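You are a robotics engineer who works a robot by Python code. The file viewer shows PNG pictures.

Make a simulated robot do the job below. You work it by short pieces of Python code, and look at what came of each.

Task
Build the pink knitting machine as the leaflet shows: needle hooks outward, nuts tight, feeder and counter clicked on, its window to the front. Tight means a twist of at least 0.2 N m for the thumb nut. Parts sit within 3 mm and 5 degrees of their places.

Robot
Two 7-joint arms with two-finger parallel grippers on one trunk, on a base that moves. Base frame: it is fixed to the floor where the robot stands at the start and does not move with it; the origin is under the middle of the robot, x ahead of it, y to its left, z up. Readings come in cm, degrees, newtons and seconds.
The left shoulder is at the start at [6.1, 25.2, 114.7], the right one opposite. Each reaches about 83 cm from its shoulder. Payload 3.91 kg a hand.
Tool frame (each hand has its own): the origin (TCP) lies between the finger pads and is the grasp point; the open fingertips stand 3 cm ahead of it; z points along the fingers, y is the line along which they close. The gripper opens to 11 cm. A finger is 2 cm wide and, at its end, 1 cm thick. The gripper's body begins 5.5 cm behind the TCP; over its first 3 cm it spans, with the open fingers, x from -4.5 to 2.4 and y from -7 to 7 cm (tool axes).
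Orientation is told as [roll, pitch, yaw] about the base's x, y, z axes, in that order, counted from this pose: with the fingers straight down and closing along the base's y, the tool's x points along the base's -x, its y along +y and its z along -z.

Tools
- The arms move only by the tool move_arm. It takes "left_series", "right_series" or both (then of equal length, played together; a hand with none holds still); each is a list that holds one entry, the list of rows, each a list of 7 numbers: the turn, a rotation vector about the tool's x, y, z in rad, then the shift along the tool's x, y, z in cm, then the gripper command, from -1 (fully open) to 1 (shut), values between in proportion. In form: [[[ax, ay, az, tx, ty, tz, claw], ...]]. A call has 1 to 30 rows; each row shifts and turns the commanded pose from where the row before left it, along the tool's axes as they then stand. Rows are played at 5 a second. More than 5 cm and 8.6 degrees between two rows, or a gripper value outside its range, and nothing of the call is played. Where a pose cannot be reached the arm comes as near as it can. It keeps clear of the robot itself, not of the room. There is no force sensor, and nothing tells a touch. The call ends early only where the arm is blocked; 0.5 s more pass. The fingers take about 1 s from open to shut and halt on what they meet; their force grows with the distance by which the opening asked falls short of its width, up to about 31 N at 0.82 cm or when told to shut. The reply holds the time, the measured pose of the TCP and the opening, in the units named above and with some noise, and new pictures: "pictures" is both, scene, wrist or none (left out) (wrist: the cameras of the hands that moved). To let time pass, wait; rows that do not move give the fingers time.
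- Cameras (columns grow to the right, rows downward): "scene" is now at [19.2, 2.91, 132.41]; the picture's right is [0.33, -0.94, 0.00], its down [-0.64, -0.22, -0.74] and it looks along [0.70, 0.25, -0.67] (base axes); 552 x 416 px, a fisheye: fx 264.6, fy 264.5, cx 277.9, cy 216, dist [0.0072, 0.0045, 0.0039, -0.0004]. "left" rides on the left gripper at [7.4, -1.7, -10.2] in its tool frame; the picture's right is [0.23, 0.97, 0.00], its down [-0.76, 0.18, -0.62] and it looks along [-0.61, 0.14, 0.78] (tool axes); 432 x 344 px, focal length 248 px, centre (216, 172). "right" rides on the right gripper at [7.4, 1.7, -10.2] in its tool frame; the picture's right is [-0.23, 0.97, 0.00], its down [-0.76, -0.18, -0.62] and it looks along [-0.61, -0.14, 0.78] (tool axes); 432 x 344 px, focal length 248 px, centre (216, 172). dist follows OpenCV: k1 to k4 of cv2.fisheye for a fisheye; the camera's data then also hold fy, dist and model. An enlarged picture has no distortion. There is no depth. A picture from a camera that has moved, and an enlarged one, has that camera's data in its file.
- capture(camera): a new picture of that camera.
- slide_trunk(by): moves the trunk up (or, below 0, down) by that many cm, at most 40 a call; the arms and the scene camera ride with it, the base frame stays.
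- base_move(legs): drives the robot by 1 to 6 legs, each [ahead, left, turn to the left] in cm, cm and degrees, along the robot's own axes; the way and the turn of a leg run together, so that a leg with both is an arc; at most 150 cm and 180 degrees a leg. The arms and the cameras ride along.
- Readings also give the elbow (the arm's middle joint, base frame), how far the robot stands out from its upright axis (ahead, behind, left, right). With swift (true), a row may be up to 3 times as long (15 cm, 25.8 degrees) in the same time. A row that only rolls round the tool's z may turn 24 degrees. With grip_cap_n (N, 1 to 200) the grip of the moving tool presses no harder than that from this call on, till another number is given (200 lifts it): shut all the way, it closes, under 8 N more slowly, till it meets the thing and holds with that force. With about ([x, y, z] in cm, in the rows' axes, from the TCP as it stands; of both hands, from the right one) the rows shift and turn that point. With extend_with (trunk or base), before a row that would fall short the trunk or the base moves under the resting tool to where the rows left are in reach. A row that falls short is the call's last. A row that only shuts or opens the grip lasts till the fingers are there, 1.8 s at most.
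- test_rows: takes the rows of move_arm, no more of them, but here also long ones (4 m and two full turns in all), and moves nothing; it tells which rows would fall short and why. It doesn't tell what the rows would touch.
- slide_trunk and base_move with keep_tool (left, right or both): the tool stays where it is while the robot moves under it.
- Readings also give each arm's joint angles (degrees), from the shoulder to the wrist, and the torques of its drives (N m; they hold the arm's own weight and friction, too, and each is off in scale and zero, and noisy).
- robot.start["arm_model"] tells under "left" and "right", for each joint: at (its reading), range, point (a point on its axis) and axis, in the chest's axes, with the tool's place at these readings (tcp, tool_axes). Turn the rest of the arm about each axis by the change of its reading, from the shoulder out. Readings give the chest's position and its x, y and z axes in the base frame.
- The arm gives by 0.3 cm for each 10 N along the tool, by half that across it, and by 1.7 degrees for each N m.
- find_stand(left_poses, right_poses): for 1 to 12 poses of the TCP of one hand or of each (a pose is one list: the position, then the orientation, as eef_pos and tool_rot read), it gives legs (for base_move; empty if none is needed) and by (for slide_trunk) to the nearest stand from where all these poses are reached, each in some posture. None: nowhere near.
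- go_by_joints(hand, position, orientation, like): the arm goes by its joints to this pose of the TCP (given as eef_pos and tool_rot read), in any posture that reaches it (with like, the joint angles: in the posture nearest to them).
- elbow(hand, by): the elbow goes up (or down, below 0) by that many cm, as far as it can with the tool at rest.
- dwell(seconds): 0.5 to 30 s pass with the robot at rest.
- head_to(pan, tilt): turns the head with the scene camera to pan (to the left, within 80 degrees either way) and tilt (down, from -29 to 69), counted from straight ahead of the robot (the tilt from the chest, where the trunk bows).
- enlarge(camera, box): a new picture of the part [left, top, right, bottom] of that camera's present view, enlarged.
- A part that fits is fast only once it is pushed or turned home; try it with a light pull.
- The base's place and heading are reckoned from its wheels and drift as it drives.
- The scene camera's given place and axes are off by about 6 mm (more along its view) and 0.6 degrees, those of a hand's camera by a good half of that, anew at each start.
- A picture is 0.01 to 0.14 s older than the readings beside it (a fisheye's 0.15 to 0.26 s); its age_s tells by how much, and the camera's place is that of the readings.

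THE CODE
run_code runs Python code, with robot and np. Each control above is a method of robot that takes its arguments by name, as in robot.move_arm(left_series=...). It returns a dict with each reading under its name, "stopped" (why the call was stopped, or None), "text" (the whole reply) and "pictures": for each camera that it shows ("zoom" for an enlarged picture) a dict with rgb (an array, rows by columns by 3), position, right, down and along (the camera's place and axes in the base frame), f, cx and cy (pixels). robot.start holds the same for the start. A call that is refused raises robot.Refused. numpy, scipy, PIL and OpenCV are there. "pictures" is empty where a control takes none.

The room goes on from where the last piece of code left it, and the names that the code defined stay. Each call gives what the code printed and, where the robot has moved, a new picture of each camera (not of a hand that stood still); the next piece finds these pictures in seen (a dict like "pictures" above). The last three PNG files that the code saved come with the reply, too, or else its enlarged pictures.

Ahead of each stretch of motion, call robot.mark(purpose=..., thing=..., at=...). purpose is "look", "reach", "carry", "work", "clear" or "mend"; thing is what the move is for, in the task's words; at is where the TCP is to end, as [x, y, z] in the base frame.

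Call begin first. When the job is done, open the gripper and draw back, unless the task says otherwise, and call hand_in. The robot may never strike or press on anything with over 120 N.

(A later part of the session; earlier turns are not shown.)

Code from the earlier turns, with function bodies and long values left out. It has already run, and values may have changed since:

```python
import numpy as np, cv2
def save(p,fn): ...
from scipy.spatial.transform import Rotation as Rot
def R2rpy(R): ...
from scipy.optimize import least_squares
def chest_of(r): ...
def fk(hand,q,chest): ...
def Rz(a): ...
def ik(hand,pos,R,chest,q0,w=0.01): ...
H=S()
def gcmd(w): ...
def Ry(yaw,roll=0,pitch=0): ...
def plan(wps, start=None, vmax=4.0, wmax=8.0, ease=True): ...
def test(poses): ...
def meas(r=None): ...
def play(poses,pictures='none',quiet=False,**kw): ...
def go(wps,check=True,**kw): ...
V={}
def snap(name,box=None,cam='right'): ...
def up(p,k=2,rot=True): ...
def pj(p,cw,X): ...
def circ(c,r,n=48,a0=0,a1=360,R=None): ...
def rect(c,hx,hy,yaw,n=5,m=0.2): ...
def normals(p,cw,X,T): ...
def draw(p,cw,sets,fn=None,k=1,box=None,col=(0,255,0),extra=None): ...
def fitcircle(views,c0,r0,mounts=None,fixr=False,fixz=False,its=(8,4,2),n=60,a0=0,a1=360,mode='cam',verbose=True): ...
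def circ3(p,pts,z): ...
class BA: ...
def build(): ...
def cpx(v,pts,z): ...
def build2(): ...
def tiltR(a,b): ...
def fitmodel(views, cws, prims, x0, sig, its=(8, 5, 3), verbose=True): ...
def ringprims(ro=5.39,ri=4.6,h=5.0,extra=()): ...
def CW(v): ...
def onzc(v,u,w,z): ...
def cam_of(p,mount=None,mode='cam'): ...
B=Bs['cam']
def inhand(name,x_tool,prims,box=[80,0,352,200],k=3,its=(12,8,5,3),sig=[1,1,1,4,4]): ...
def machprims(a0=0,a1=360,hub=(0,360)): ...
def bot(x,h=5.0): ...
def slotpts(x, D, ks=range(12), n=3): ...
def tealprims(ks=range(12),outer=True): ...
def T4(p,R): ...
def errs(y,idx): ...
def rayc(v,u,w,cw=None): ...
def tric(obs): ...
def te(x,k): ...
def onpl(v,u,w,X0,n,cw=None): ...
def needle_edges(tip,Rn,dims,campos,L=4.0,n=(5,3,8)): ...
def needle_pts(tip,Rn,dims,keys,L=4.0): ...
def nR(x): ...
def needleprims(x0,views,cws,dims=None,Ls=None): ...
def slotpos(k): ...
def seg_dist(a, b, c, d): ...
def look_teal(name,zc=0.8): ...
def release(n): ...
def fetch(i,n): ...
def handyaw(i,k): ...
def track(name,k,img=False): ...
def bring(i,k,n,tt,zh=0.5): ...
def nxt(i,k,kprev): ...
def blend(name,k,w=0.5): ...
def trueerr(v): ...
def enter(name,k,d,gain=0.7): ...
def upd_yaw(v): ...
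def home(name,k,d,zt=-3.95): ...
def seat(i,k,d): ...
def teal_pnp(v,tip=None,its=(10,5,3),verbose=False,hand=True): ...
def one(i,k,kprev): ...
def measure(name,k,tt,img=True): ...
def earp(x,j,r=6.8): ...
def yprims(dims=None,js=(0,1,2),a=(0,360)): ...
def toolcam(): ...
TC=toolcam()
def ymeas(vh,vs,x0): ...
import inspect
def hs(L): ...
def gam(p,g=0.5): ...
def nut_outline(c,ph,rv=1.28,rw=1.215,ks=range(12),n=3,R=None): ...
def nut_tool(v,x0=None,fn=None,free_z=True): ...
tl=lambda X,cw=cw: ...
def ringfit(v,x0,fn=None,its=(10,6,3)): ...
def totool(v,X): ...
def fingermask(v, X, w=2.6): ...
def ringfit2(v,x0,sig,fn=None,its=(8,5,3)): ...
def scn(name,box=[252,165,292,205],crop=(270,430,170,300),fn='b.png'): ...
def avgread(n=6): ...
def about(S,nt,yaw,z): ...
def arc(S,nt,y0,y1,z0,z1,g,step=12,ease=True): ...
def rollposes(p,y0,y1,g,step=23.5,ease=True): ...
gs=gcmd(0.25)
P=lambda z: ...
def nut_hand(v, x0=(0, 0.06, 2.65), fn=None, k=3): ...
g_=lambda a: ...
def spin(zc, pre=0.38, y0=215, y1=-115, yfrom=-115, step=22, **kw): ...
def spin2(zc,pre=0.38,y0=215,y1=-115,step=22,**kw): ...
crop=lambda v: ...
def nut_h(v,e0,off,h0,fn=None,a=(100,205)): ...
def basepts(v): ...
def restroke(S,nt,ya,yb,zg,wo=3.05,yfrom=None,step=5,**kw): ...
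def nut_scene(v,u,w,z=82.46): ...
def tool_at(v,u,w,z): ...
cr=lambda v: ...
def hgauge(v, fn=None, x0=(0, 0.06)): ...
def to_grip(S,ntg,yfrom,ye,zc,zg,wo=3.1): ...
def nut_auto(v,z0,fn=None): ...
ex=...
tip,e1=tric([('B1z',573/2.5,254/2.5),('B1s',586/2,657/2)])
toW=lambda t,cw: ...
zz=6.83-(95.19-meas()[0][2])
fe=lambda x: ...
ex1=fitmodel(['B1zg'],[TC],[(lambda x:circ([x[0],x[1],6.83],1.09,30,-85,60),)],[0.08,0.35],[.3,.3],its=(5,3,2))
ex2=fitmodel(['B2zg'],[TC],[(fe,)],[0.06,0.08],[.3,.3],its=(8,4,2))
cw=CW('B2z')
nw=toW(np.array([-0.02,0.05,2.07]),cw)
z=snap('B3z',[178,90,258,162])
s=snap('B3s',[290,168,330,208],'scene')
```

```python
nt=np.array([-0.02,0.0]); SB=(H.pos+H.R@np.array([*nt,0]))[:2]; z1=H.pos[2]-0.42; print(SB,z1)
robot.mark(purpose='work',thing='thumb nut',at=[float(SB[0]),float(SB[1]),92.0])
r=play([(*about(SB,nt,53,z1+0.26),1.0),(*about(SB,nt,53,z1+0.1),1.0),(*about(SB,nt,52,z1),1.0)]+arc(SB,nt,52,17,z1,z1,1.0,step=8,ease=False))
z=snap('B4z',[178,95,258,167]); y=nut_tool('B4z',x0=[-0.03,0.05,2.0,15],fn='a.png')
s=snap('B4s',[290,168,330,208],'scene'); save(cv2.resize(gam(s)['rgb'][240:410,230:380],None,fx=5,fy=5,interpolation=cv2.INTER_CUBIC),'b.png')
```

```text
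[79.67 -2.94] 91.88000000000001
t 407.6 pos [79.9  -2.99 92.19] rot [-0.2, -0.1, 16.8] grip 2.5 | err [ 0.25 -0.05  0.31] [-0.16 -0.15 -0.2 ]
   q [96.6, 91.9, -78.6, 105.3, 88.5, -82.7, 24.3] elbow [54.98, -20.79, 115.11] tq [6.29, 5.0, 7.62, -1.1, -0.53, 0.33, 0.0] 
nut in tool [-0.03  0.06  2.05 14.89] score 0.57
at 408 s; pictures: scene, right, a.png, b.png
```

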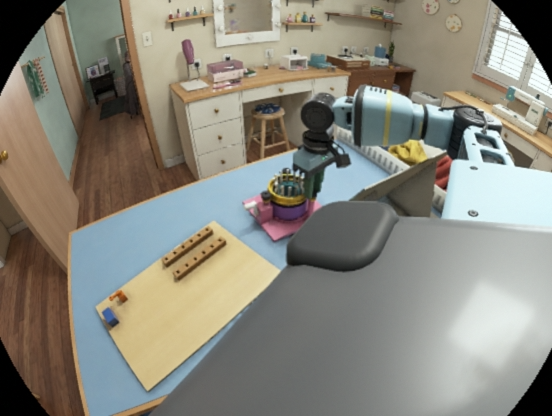

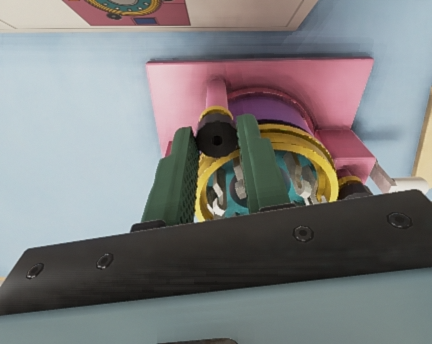

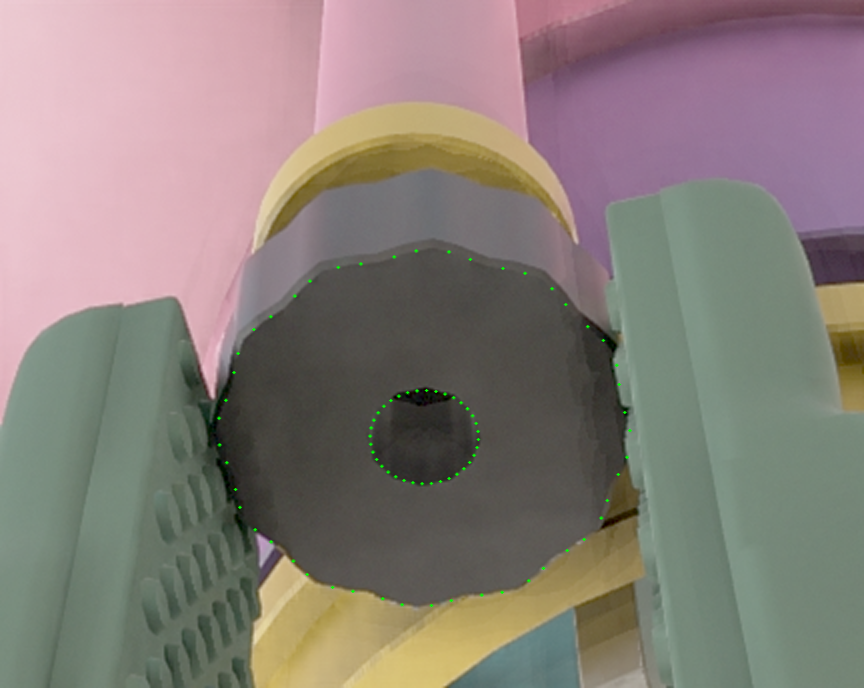

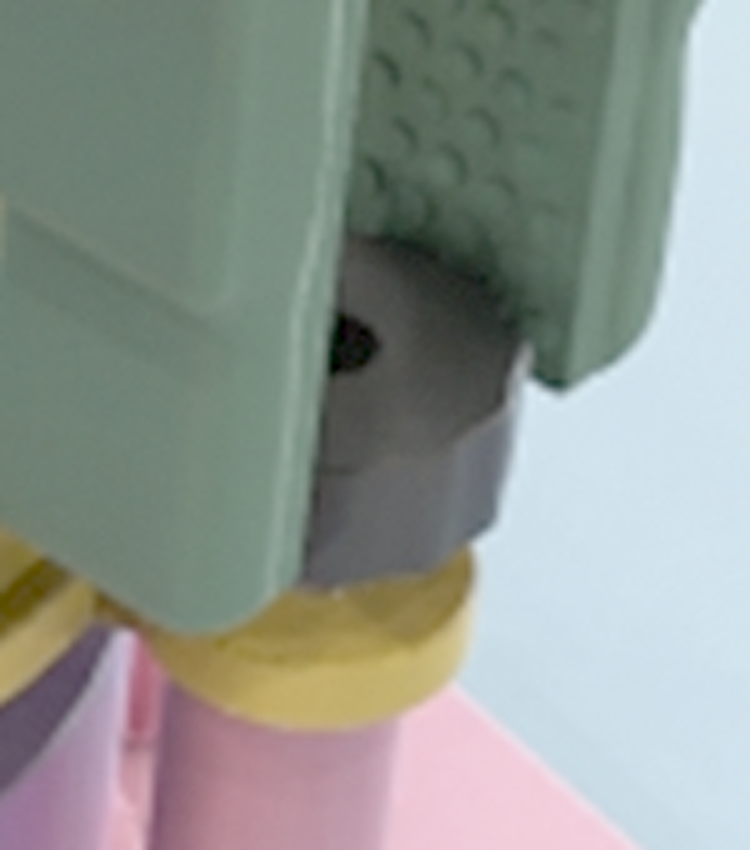

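```python
AX=np.array([79.72,-2.99]); zc=92.76
pa,Ra=H.pos.copy(),H.R.copy()
ps=[(pa+[0,0,0.1],Ra,gcmd(2.7)),(pa+[0,0,0.15],Ra,gcmd(2.95)),(pa+[0,0,0.3],Ra,gcmd(2.95)),(pa+[0,0,0.9],Ry(18),gcmd(2.95)),(P(zc+0.45),Ry(20),gcmd(2.6)),(P(zc+0.45),Ry(26),gcmd(1.4)),(P(zc+0.35),Ry(34),gs)]
ps+=rollposes(P(zc+0.35),34,207,gs)+[(P(zc-0.05),Ry(207),gs),(P(zc-0.38),Ry(207),gs),(P(zc-0.38),Ry(207),gs)]
print(test(ps))
r=play(ps); snap('B5z',[178,90,258,162]); s=snap('B5s',[290,168,330,208],'scene')
h,e,im=nut_h('B5s',[79.9,-3.02],[0.07,0.04],1.75,a=(110,200)); print(h,e)
save(up(gam(V['B5z']),2,False),'a.png'); save(im,'b.png')
```

```text
every row is in reach
t 411.8 pos [79.92 -2.88 92.88] rot [0.1, -0.1, -153.0] grip 0.23 | err [0.2  0.11 0.5 ] [-0.13  0.04  0.  ]
   q [87.2, 92.0, -68.4, 105.2, 89.1, -83.6, -166.0] elbow [55.17, -20.73, 115.3] tq [4.31, 5.84, 5.46, -0.56, -0.1, 0.5, -0.04] 
1.7428905538160018 [79.94 -2.98]
at 412 s; pictures: scene, right, a.png, b.png
```

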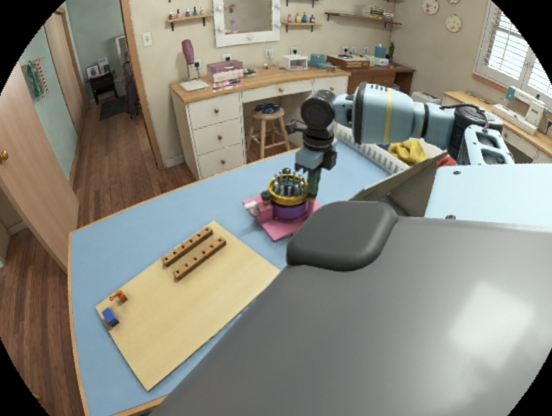

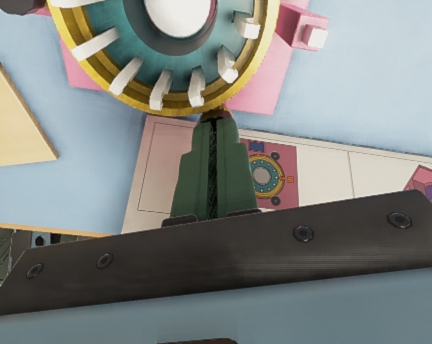

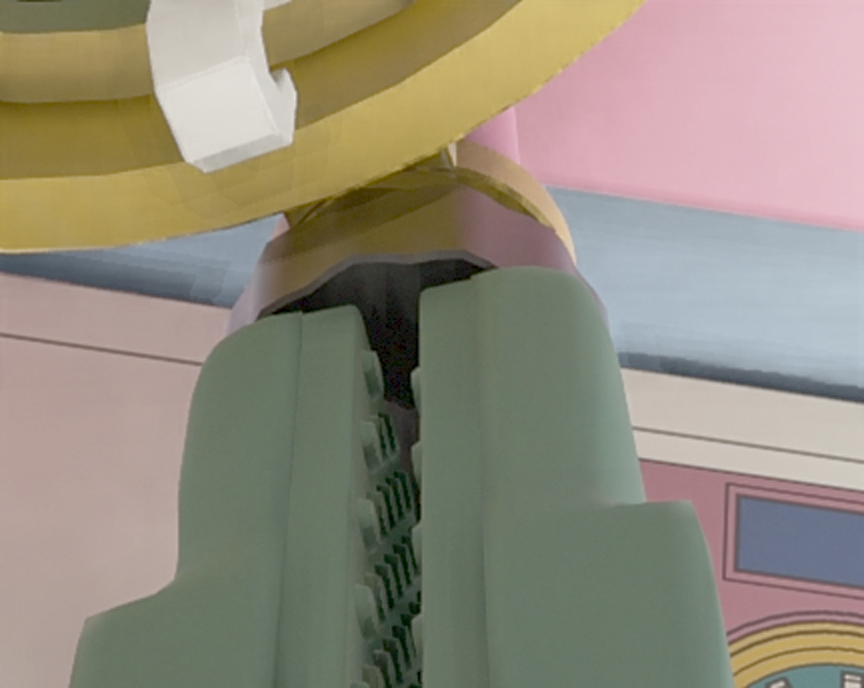

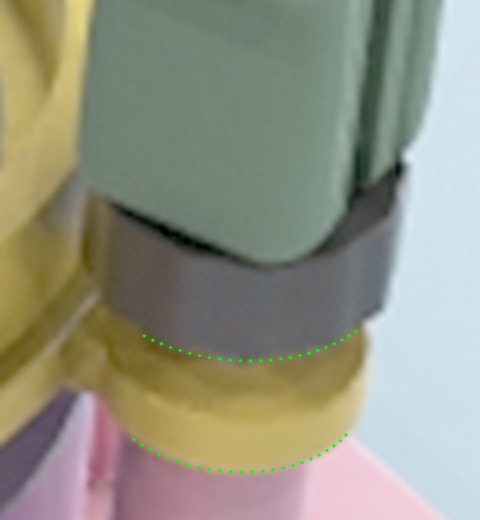

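```python
c0=onzc('B1m',706,223,80.6); c1=onzc('B1m',443,2,80.6); d=(c1-c0)/np.linalg.norm(c1-c0); c2=onpl('B1m',1018,150,c0,d)
up_=(c2-c0)/np.linalg.norm(c2-c0); n=np.cross(d,up_); n*=np.sign(n[0]); print(c0,c1,c2,np.degrees(np.arccos(up_[2])),n)
for rr,zz in [(11,92.3+8),(7.5,92.3+5.5)]:
    print(rr,(np.array([79.9-rr,-3,zz])-c0)@n)
```

```text
[75.25  2.8  80.6 ] [76.13 -7.52 80.6 ] [70.19  2.37 89.85] 28.770700030168577 [0.87 0.07 0.48]
11 3.501752664553186
7.5 5.355416060807819
at 412 s; pictures: none, as the robot has not moved
```

```python
ims=[]; hs_=[1.743]
for i in range(4):
    if i: spin(zc,y0=207,yfrom=-125,quiet=True)
    spin2(zc,y0=207,y1=-125)
    zc-=0.09 if i else 0.03
    v='B%ds'%(6+i); snap(v,[290,168,330,208],'scene'); snap('B%dz'%(6+i),[178,90,258,162])
    h,e,im=nut_h(v,[79.94,-2.98],[0.07,0.04],hs_[-1]-0.08,a=(110,200)); print(round(h,3),e); ims.append(im); hs_.append(h)
    if hs_[-2]-h<0.03: break
save(hs(ims),'b.png')
```

```text
t 415.6 pos [80.05 -3.05 92.84] rot [0.0, 0.1, -125.3] grip 0.29 | err [ 0.33 -0.06  0.46] [ 0.08 -0.06 -0.3 ]
   q [73.5, 92.5, -55.5, 105.0, 89.8, -82.4, 165.8] elbow [55.19, -20.76, 116.08] tq [4.65, 8.83, 6.0, -1.58, -0.57, -0.02, 0.06] 
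1.664 [79.94 -3.  ]
t 423.7 pos [80.09 -3.06 92.76] rot [0.1, 0.3, -124.9] grip 0.26 | err [ 0.37 -0.07  0.41] [ 0.19 -0.25  0.1 ]
   q [54.9, 93.4, -38.1, 105.2, 90.7, -80.8, 165.8] elbow [54.88, -20.7, 116.29] tq [5.41, 13.0, 6.22, -0.79, -0.14, -0.17, -0.01] 
1.58 [79.95 -2.98]
t 431.7 pos [79.9  -2.95 92.65] rot [0.0, 0.1, -125.5] grip 0.2 | err [0.18 0.04 0.39] [ 0.08 -0.06 -0.5 ]
   q [52.5, 93.8, -35.3, 105.3, 91.1, -81.1, 166.4] elbow [55.17, -20.68, 116.08] tq [5.0, 11.37, 6.15, -1.27, -0.52, 0.35, 0.0] 
1.49 [79.95 -3.01]
t 439.7 pos [79.88 -2.96 92.58] rot [0.4, -0.3, -125.4] grip 0.26 | err [0.16 0.03 0.41] [-0.48 -0.15 -0.4 ]
   q [42.7, 95.0, -26.8, 105.6, 91.7, -79.6, 166.5] elbow [55.0, -20.58, 117.19] tq [5.84, 13.21, 7.17, -1.15, -0.32, 0.46, -0.03] 
1.398 [79.94 -3.  ]
at 440 s; pictures: scene, right, b.png
```

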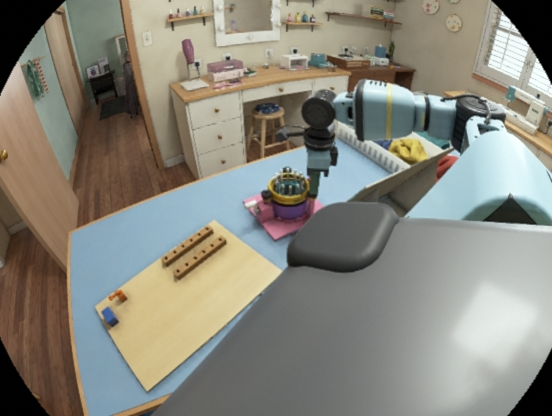

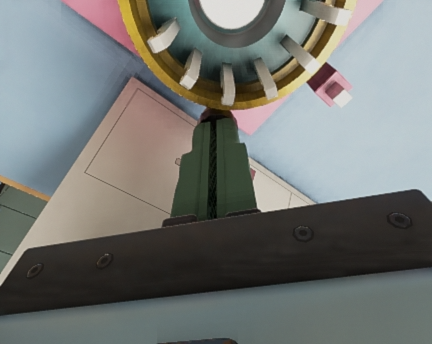

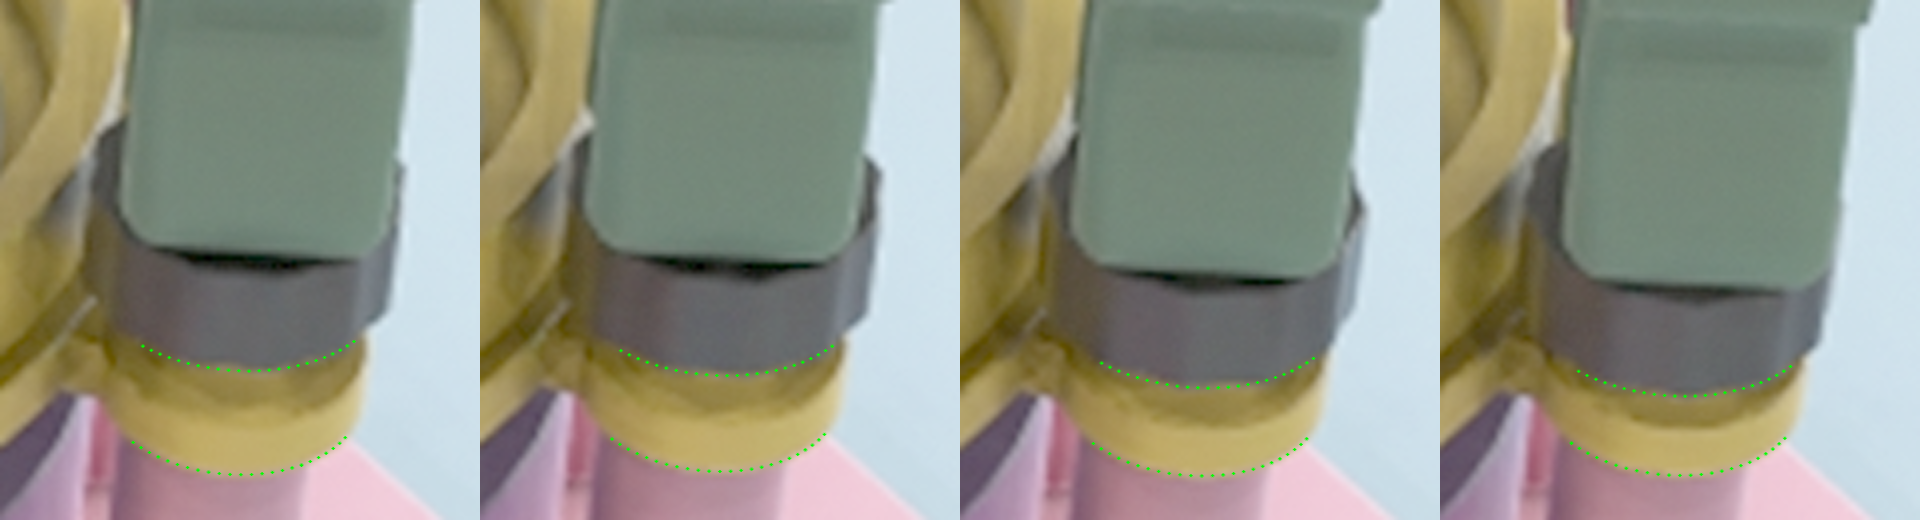

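```python
print(zc)
spin(zc,y0=207,yfrom=-125,quiet=True)
spin2(zc,y0=207,y1=60)
SBx=np.array([79.72,-3.0]); ntg=np.array([-0.33,0.0]); zg=91.8; zc=92.45
ps=[(P(zc+0.05),Ry(60),gs),(P(zc+0.45),Ry(60),gcmd(0.6))]+[(*about(SBx,ntg*s,60,zc+0.5),gcmd(w)) for s,w in [(0.35,1.6),(0.7,2.6),(1,3.1),(1,3.1)]]+[(*about(SBx,ntg,60,z),gcmd(3.1)) for z in (zc+0.2,zc-0.2,zc-0.45,zg)]
r=play(ps)
z=snap('B10z',[178,100,258,172]); y=nut_tool('B10z',x0=[-0.33,0.06,2.0,8],fn='a.png')
```

```text
92.46
t 446.0 pos [80.08 -3.07 92.64] rot [0.0, 0.0, 59.7] grip 0.26 | err [ 0.36 -0.08  0.56] [ 0.   0.  -0.3]
   q [46.8, 95.2, -30.0, 105.5, 92.2, -79.9, -19.0] elbow [55.0, -20.38, 116.55] tq [4.79, 12.47, 5.85, -1.15, 0.07, 0.29, 0.03] 
t 448.2 pos [79.82 -3.17 91.81] rot [0.1, 0.1, 59.7] grip 3.11 | err [0.27 0.12 0.01] [-0.04  0.14 -0.3 ]
   q [46.2, 95.7, -30.9, 105.7, 92.3, -78.4, -19.1] elbow [54.95, -20.67, 116.91] tq [7.39, 14.09, 8.4, -1.19, -0.08, -0.15, -0.07] 
nut in tool [-0.18  0.21  1.81 -1.35] score 0.67
at 448 s; pictures: scene, right, a.png
```

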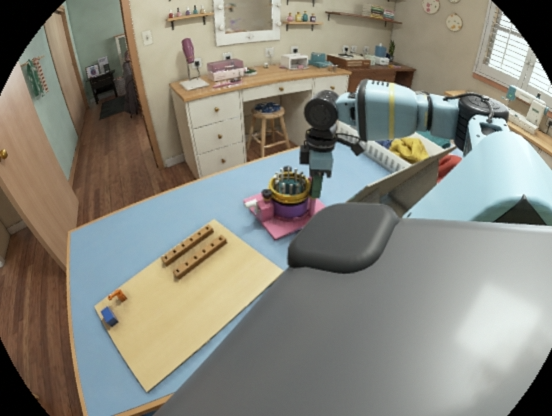

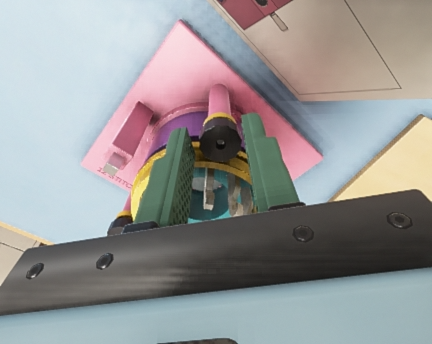

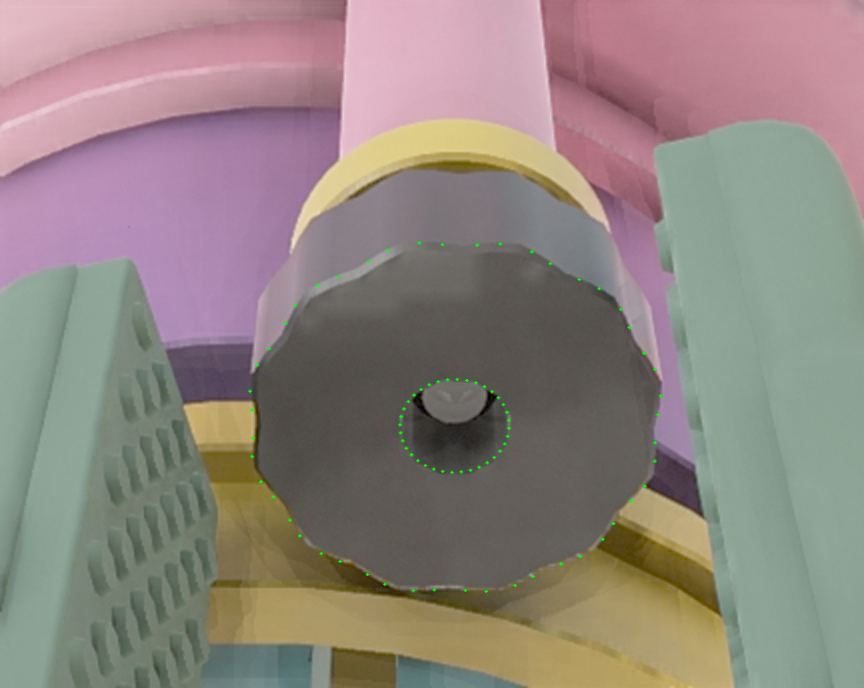

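```python
SBx=SBx+[-0.09,0.02]; ntg=np.array([-0.28,0.0])
ps=[(*about(SBx,ntg,60,zg),gcmd(2.8)),(*about(SBx,ntg,60,zg),1.0)]; ya=60
for k,yb in enumerate((35,10)):
    r=play(ps+arc(SBx,ntg,ya,yb,zg,zg,1.0,step=6.3,ease=False),grip_cap_n=200); ps=[]; ya=yb
    z=snap('B1%dz'%(k+1),[178,100,258,172]); y=nut_tool('B1%dz'%(k+1),x0=[-0.22,0.08,1.85,8],fn='a.png')
```

```text
t 450.0 pos [79.57 -3.19 91.88] rot [0.1, 0.3, 34.9] grip 2.47 | err [ 0.17 -0.05  0.08] [-0.09  0.3  -0.1 ]
   q [45.8, 95.7, -30.5, 106.0, 92.4, -78.5, 6.0] elbow [54.95, -20.67, 116.91] tq [7.85, 15.31, 8.26, -2.02, -0.29, 0.33, 0.18] 
nut in tool [-0.38  0.07  2.06 -0.71] score 0.75
t 451.2 pos [79.5  -3.07 91.97] rot [0.0, 0.2, 9.9] grip 2.47 | err [ 0.15 -0.04  0.17] [-0.03  0.2  -0.1 ]
   q [45.3, 95.7, -30.1, 106.2, 92.4, -78.5, 31.2] elbow [55.2, -20.5, 117.15] tq [7.99, 15.23, 9.29, -1.99, -0.71, -0.06, 0.2] 
nut in tool [-0.19  0.1   1.8  -0.92] score 0.59
at 451 s; pictures: scene, right, a.png
```

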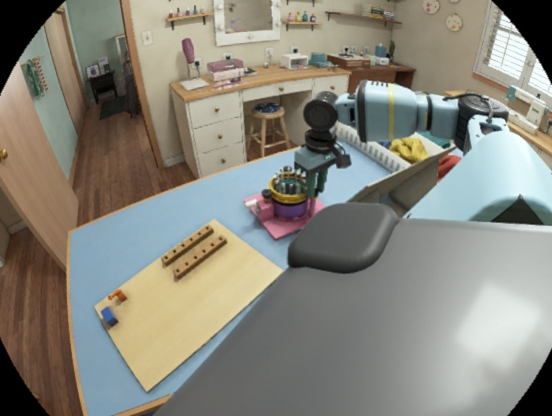

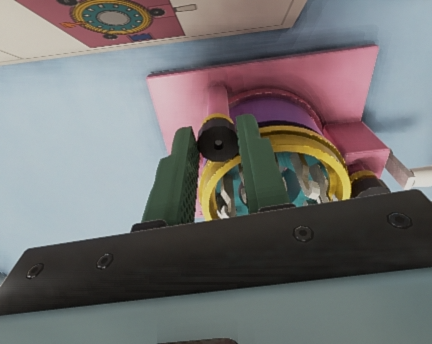

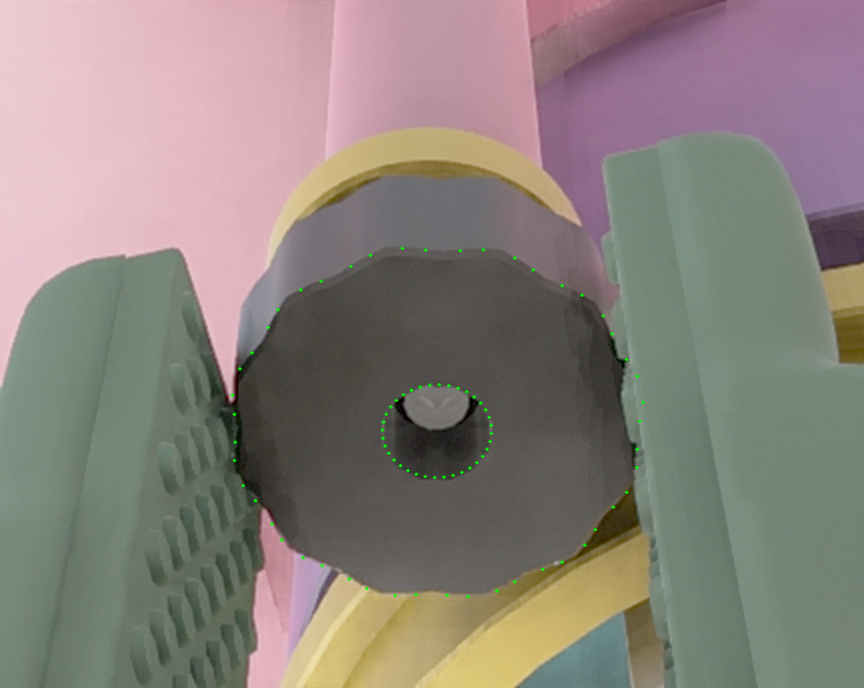

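```python
r=restroke(SBx,ntg,60,35,zg,yfrom=10,step=6.3)
z=snap('B13z',[178,100,258,172]); y=nut_tool('B13z',x0=[-0.22,0.08,1.85,20])
r=play(arc(SBx,ntg,35,10,zg,zg,1.0,step=6.3,ease=False))
z=snap('B14z',[178,100,258,172]); y=nut_tool('B14z',x0=[-0.22,0.08,1.85,20],fn='a.png')
```

```text
t 455.2 pos [79.64 -3.23 91.8 ] rot [-0.1, -0.2, 35.2] grip 2.38 | err [ 0.24 -0.09  0.  ] [ 0.03 -0.22  0.2 ]
   q [44.5, 96.7, -30.0, 106.6, 92.7, -77.1, 5.9] elbow [54.89, -20.79, 117.45] tq [6.32, 15.36, 7.31, -0.66, 0.41, -0.66, 0.24] 
nut in tool [-0.36  0.07  2.04 13.37] score 0.58
t 456.3 pos [79.66 -2.94 91.89] rot [-0.2, 0.1, 10.1] grip 2.38 | err [0.31 0.09 0.09] [-0.21  0.06  0.1 ]
   q [44.0, 96.0, -29.1, 106.4, 92.4, -78.1, 31.2] elbow [55.31, -20.48, 117.16] tq [7.38, 15.3, 8.73, -2.34, -0.33, 0.21, 0.33] 
nut in tool [-0.2   0.1   1.82 12.21] score 0.7
at 456 s; pictures: scene, a.png
```

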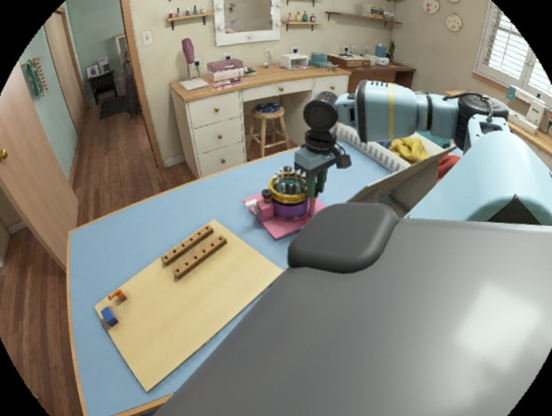

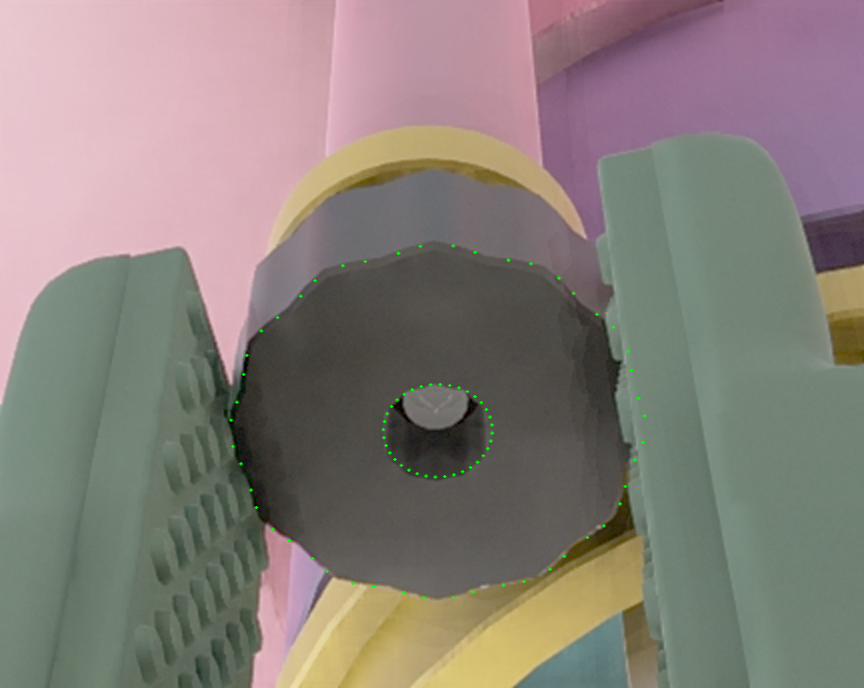

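```python
def vert(v,pb,pt,zb=81.15):
    b=onzc(v,*pb,zb); zs=np.arange(zb,zb+5,0.01); d=[np.linalg.norm(onzc(v,*pt,z)[:2]-b[:2]) for z in zs]; i=int(np.argmin(d)); return b,zs[i],d[i]
for v,pts in [('f0m',[((107,215),(141,294)),((107,215),(125,263)),((186,241),(251,327)),((578,61),(686,134)),((409,299),(483,386))]),('f1m',[((133,208),(184,312)),((133,208),(163,270)),((231,237),(305,348)),((74,310),(115,419)),((672,45),(812,143)),((470,296),(564,410))])]:
    for pb,pt in pts:
        b,z,d=vert(v,pb,pt); print(v,b,round(z,2),round(d,3))
s=snap('fs',[98,285,135,330],'scene'); save(up(gam(s,0.7),2,False),'a.png')
```

```text
f0m [75.46 48.07 81.15] 83.42 0.065
f0m [75.46 48.07 81.15] 82.56 0.07
f0m [75.   49.21 81.15] 83.76 0.124
f0m [70.26 51.07 81.15] 83.59 0.049
f0m [73.52 52.38 81.15] 83.53 0.009
f1m [75.47 47.93 81.15] 83.53 0.006
f1m [75.47 47.93 81.15] 82.64 0.002
f1m [74.94 49.19 81.15] 83.68 0.072
f1m [76.93 48.5  81.15] 83.5 0.022
f1m [70.22 51.   81.15] 83.62 0.048
f1m [73.48 52.27 81.15] 83.59 0.011
at 456 s; pictures: a.png
```

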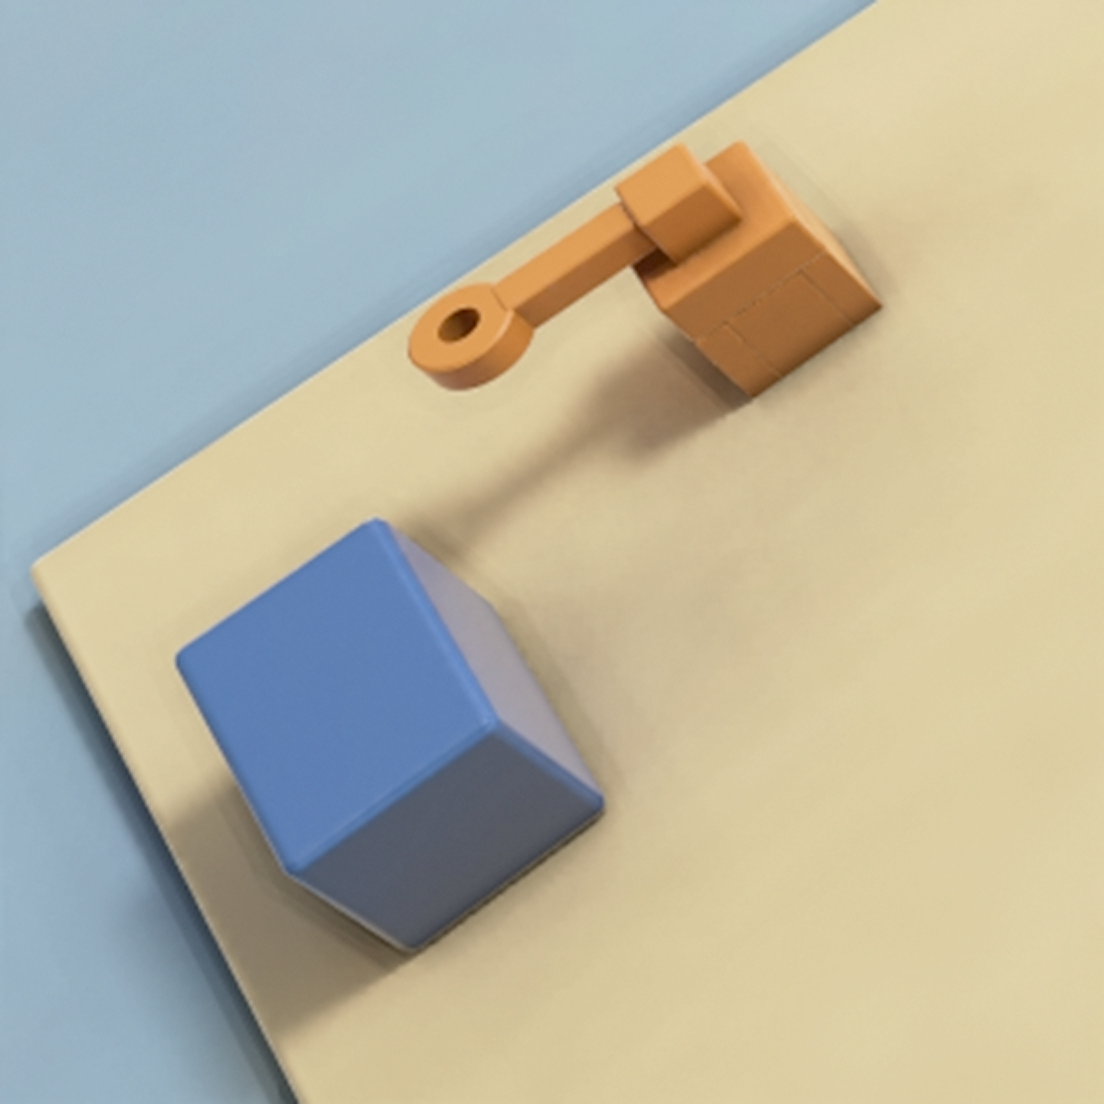

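```python
def fpt(x,k):
    cx,cy,yaw,zb,a,h,b,h2,L,h3=x[:10]; Rm=Rz(yaw)
    t,su,sv=k
    loc={'b':(su*a,sv*a,0),'t':(su*a,sv*a,h),'pb':(su*b,sv*b,h),'pt':(su*b,sv*b,h2),'e':(L,0,h3)}[t]
    return np.array([cx,cy,zb])+Rm@np.array(loc)
def cpt(x,k):
    cx,cy,yaw,hu,hv,h=x[10:16]; t,su,sv=k
    return np.array([cx,cy,x[3]])+Rz(yaw)@np.array([su*hu,sv*hv,h if t=='t' else 0])
FO={'fs':[(('b',-1,1),(441,153)),(('b',1,1),(376.5,198.5)),(('t',-1,1),(397,110.5)),(('t',1,1),(332.5,156)),(('t',-1,-1),(372.5,70.5)),(('pt',-1,1),(352,84)),(('pt',1,1),(320.5,106.5)),(('pt',-1,-1),(341,72)),(('pt',1,-1),(308,95)),(('pb',-1,1),(370.5,108.5)),(('pb',1,1),(338.5,131)),(('e',0,0),(229.5,162.5))],
 'f0m':[(('b',-1,1),(106,214)),(('b',-1,-1),(48,314)),(('t',-1,1),(141,294)),(('t',1,1),(252,327)),(('pb',-1,1),(157,334)),(('pt',-1,1),(165,381)),(('pt',1,1),(230,391)),(('pt',1,-1),(199,438)),(('pt',-1,-1),(136,420)),(('e',0,0),(346,451))],
 'f1m':[(('b',-1,1),(132,207)),(('b',-1,-1),(73,310)),(('t',-1,1),(184,312)),(('t',1,1),(306,348)),(('t',-1,-1),(114,420)),(('pb',-1,1),(199,352)),(('pt',-1,1),(221,405)),(('pt',1,1),(285,421)),(('pt',1,-1),(246,474)),(('pt',-1,-1),(184,456)),(('e',0,0),(411,484))]}
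CO={'fs':[(('t',-1,-1),(189.5,257)),(('t',1,-1),(86.5,329)),(('t',1,1),(146,438)),(('t',-1,1),(248,362.5)),(('b',-1,1),(304,403)),(('b',1,1),(206,477))],
 'f0m':[(('b',-1,1),(577,58)),(('b',-1,-1),(406,299)),(('t',-1,1),(686,134)),(('t',-1,-1),(482,387)),(('t',1,-1),(623,433)),(('t',1,1),(839,185))],
 'f1m':[(('b',-1,1),(672,42)),(('b',-1,-1),(467,296)),(('t',-1,1),(812,143)),(('t',-1,-1),(563,411)),(('t',1,-1),(714,458))]}
vs_=['fs','f0m','f1m']
def resid(x,show_=False):
    r=[]
    for i,v in enumerate(vs_):
        cw=CW(v); cw=(cw[0]+x[16+3*i:19+3*i],cw[1]); s=1.0 if v=='fs' else 2.0
        e=[(pj(V[v],cw,fpt(x,k))[0]-uv)/s for k,uv in FO[v]]+[(pj(V[v],cw,cpt(x,k))[0]-uv)/s for k,uv in CO[v]]
        if show_: print(v,np.round(np.linalg.norm(e,axis=1),1))
        r+=list(np.ravel(e))
    return np.r_[r,x[16:]/0.08,(x[3]-81.15)/0.1]
x0=np.r_[76,49,111,81.15,0.75,2.4,0.38,3.4,2.8,3.2, 71.5,52.7,111,1.1,1.75,2.45, np.zeros(9)]
FX=least_squares(resid,x0,loss='soft_l1').x; resid(FX,True); print(FX[:10].round(2),FX[10:16].round(2),FX[16:].round(2))
for k in B.x:
    if 'pock' in k or 'peg' in k or 'fe' in k: print(k,B.x[k])
```

```text
fs [0.3 0.2 1.6 2.8 2.5 6.6 5.5 1.1 2.1 2.5 2.5 0.8 1.5 0.4 1.2 1.6 0.6 0.6]
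f0m [2.4 1.3 0.  1.7 1.6 6.1 0.8 1.1 4.2 0.2 0.9 0.2 2.8 0.7 1.9 0.6]
f1m [0.8 0.6 0.8 1.  0.5 1.2 0.7 1.4 0.6 1.1 0.5 1.5 0.7 3.3 0.1 1.1]
[ 75.92  48.96 111.27  81.2    0.78   2.34   0.37   3.33   2.3    3.21] [ 71.49  52.59 111.72   1.06   1.76   2.44] [ 0.01 -0.01  0.01 -0.02 -0.03 -0.02  0.02  0.05 -0.02]
peg [ 7.41 89.97  0.35]
pock1 [94.79  1.17 82.2 ]
pock2 [94.42  5.3  82.16]
pock3 [91.96  0.85 82.19]
pock4 [91.59  4.99 81.81]
at 456 s; pictures: none, as the robot has not moved
```

```python
def RL(yaw,phi): return Ry(yaw)@Rot.from_euler('y',-phi,degrees=True).as_matrix()
CT=np.array([FX[10],FX[11],FX[3]+FX[15]]); print('counter top',CT)
def tcp_for(top,R,depth=1.15): return top-np.array([0,0,depth])-R@np.array([0,0,2.65])
Rc=RL(-68.3,12); pc=tcp_for(CT,Rc); print(pc)
pa=H.pos.copy()
ps=[(H.pos,H.R,gcmd(3.2))]+plan([dict(p=pa+[-0.1,-0.05,1.5],R=Ry(12),g=gcmd(3.3),v=0.8),dict(p=pa+[-0.5,0.5,4.4],R=Ry(10),v=2.2)],start=(H.pos,H.R,gcmd(3.2)),ease=False)
ps2=plan([dict(p=[79,6,97.5],R=Ry(0),v=3.4),dict(p=pc+[0.6,-2,7],R=RL(-64,11),g=gcmd(5.2),v=3.8),dict(p=pc+[0,0,3.2],R=Rc,v=1.8)],start=ps[-1])
print(test(ps+ps2),len(ps),len(ps2))
Rm=RL(185.3,12); pm=tcp_for(np.array([93.19,3.08,83.9]),Rm); print(pm)
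print(robot.find_stand(right_poses=[[*pm,*R2rpy(Rm)],[*(pm+[0,0,10]),*R2rpy(Rm)],[*pc,*R2rpy(Rc)]])['text'])
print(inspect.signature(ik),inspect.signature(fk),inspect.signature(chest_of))
```

```text
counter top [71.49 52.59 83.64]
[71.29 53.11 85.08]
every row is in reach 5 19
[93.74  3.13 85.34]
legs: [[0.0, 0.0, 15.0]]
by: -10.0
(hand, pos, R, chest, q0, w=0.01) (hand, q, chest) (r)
at 456 s; pictures: scene
```

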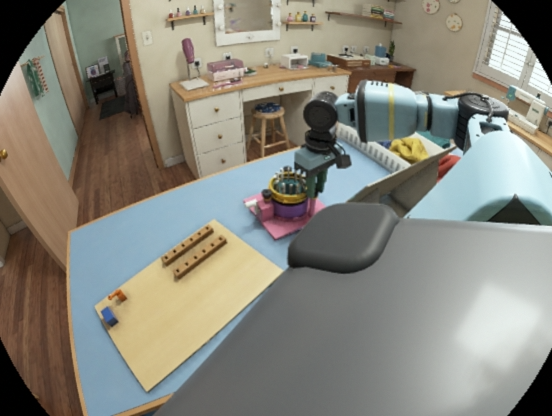

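```python
def fs_(p,R): return robot.find_stand(right_poses=[[*map(float,p),*map(float,R2rpy(R))]])['text'].replace('\n',' ')
print('tray',fs_(pc,Rc))
for phi in (0,6,9,12):
    Rm=RL(185.3,phi); pm=tcp_for(np.array([93.19,3.08,83.9]),Rm); print(phi,fs_(pm,Rm),'|',fs_(pm+[0,0,10],Rm))
print(test(ps+ps2+plan([dict(p=pc,R=Rc)],start=ps2[-1])))
ch=chest_of(H.last)
q0=np.array([102,60,-85,70,85,-85,0.])
for nm,p_,R_,j7 in [('tray',pc,Rc,150),('mach12',pm,Rm,-150),('mach12 up',pm+[0,0,10],Rm,-150)]:
    q0[6]=j7; print(nm,ik('right',p_,R_,ch,q0))
print([ (j['range']) for j in robot.start['arm_model']['right']['joints']] if 'joints' in robot.start['arm_model']['right'] else robot.start['arm_model']['right'])
```

```text
tray legs: [[0.0, 0.0, 15.0]] by: -10.0
0 legs: [[0.0, 0.0, 15.0]] by: -10.0 | legs: [[0.0, 0.0, 15.0]] by: 0.0
6 legs: [[0.0, 0.0, 15.0]] by: -10.0 | legs: [[0.0, 0.0, 30.0]] by: 0.0
9 legs: [[0.0, 0.0, 15.0]] by: -10.0 | legs: [[-7.5, -15.0, 0.0], [0.0, 0.0, 30.0]] by: 0.0
12 legs: [[-7.5, -15.0, 0.0], [0.0, 0.0, 30.0]] by: -10.0 | legs: [[-7.5, -15.0, 0.0], [0.0, 0.0, 30.0]] by: 0.0
every row is in reach
tray (array([105.58,  -1.45, -92.82,  56.92,  77.52, -93.04, 155.21]), np.float64(0.023130599786029236))
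mach12 (array([ 101.48,   54.8 ,  -83.77,   48.9 ,   90.77,  -91.71, -164.11]), np.float64(0.02098846729459761))
mach12 up (array([ 111.8 ,   57.53,  -82.76,   53.56,   89.8 , -102.95, -161.42]), np.float64(0.015990052216790146))
{'at': [139.34, 14.88, -83.92, 93.28, 113.8, -100.18, 81.78], 'range': [[-66.0, 170.0], [-23.0, 147.0], [-147.0, 147.0], [2.0, 144.0], [-164.0, 164.0], [-115.0, 115.0], [-172.0, 172.0]], 'point': [[2.0, -18.2, 0.0], [2.0, -25.2, 0.0], [8.29, -27.76, 7.32], [23.22, -30.86, 25.19], [25.61, -21.89, 29.59], [26.65, -1.54, 34.2], [29.04, -1.54, 29.24]], 'axis': [[0.0, -1.0, 0.0], [0.7586, 0.0, -0.6516], [0.6297, -0.2568, 0.7331], [-0.772, -0.1023, 0.6273], [0.0499, 0.9741, 0.2203], [0.8913, -0.143, 0.4303], [0.4348, 0.0, -0.9005]], 'slides': [False, False, False, False, False, False, False], 'tcp': [34.91, -1.54, 17.09], 'tool_axes': [[-0.9005, 0.0001, -0.4348], [0.0001, 1.0, 0.0001], [0.4348, 0.0, -0.9005]]}
at 456 s; pictures: scene
```

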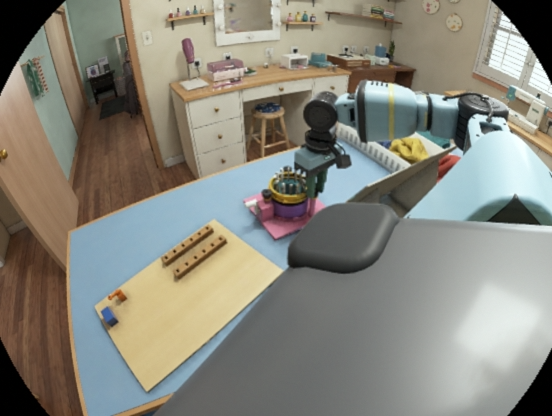

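```python
for l in H.log:
    e=l[2]['right_elbow']
    if e[2]<111: print(np.round(l[0],1),e,l[2]['right_joint angles'],l[2]['time'])
s=snap('leaf',[400,120,480,200],'scene'); save(up(s,2,False),'a.png')
print(ch)
```

```text
[63.8 44.4 88.8] [70.73, 14.61, 110.43] [108.7, 21.4, -93.3, 101.5, 82.2, -85.7, 56.6] 234.6
[63.7 44.4 84.8] [70.12, 14.88, 108.56] [105.1, 20.7, -96.2, 99.1, 78.6, -82.0, 55.8] 236.1
[63.7 44.4 84.8] [70.12, 14.88, 108.56] [105.1, 20.7, -96.1, 99.1, 78.6, -82.0, 55.8] 236.7
[63.7 44.4 86.8] [70.23, 14.74, 109.38] [106.7, 21.3, -94.7, 100.6, 80.3, -83.9, 56.3] 237.5
[75.3 29.2 87. ] [69.41, -0.94, 109.03] [100.6, 47.4, -86.5, 103.9, 78.5, -85.5, -116.6] 251.5
[75.2 29.3 84.6] [69.51, -0.68, 108.32] [100.2, 47.2, -88.8, 103.1, 77.3, -82.4, -113.0] 252.8
[75.2 29.3 84.6] [69.51, -0.68, 108.32] [100.1, 47.2, -88.7, 103.1, 77.3, -82.4, -113.2] 253.8
[79.9 40.8 86.6] [70.36, 11.85, 107.89] [102.1, 25.2, -84.6, 74.7, 78.5, -86.9, 132.1] 324.0
[79.6 40.8 84.6] [70.3, 12.06, 107.3] [100.8, 25.4, -86.4, 74.8, 77.8, -83.9, 130.8] 325.8
[78.2 44.7 86.9] [69.95, 15.45, 108.77] [104.6, 19.3, -88.0, 70.4, 80.9, -85.3, 26.1] 396.4
[78.1 44.7 84.7] [69.81, 15.72, 107.88] [102.5, 19.1, -88.4, 69.8, 79.4, -83.4, 25.9] 398.5
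(array([ 24.73,  29.6 , 115.29]), array([[ 0.8 , -0.46,  0.39],
       [ 0.42,  0.89,  0.2 ],
       [-0.44, -0.  ,  0.9 ]]))
at 456 s; pictures: a.png
```

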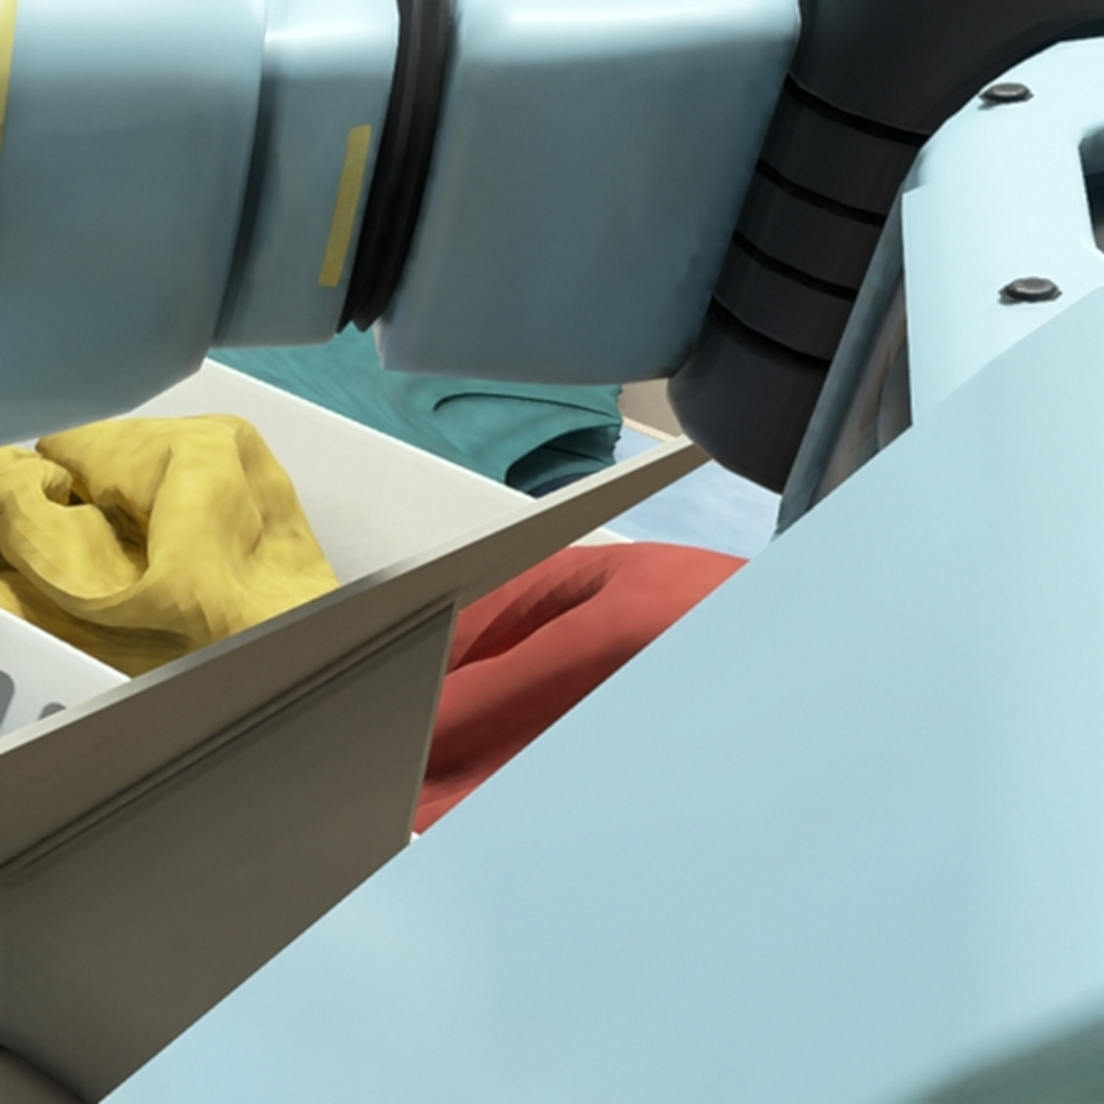

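```python
s=snap('leaf2',[330,110,490,250],'scene')
L=[c0+up_*t for t in np.arange(0,32,2.0)]
top=c0+up_*(103.5-80.6)/up_[2]; T2=[top+d*t for t in np.arange(0,42,3.0)]
draw(gam(s,0.7),CW('leaf2'),[np.array(L),np.array(T2)],'a.png',2)
print(top)
Rm=RL(185.3,12); pm=tcp_for(np.array([93.19,3.08,83.9]),Rm)
for j1 in (100,108,116,124):
    q,e=ik('right',pm,Rm,ch,np.array([j1,58,-84,50,88,-90,-160.])); p_,R_,pts=fk('right',q,ch); print(q.round(0),round(e,2),pts[1].round(1),pts[3].round(1),pts[5].round(1))
p_,R_,pts=fk('right',np.array(H.last['right_joint angles']),ch); print(pts.round(1),H.last['right_elbow'])
```

```text
[ 62.73   1.74 103.5 ]
[ 101.   55.  -83.   49.   90.  -92. -164.] 0.0 [ 38.    8.1 114.4] [ 68.4  -4.7 109.2] [ 97.7   3.5 103.9]
[ 102.   55.  -85.   49.   92.  -91. -164.] 0.0 [ 38.    8.1 114.4] [ 68.4  -4.7 109.4] [ 97.7   3.5 103.9]
[ 103.   55.  -87.   49.   93.  -91. -164.] 0.0 [ 38.    8.1 114.4] [ 68.5  -4.7 109.7] [ 97.7   3.5 103.9]
[ 104.   55.  -89.   49.   94.  -90. -164.] 0.0 [ 38.    8.1 114.4] [ 68.5  -4.7 110. ] [ 97.7   3.5 103.9]
[[ 34.7  14.3 114.4]
 [ 38.    8.1 114.4]
 [ 42.3  -0.9 115.4]
 [ 55.  -20.5 117.2]
 [ 64.2 -16.4 115.2]
 [ 79.6  -2.9 110.8]
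 [ 79.6  -3.  105.3]] [55.31, -20.48, 117.16]
at 456 s; pictures: a.png
```

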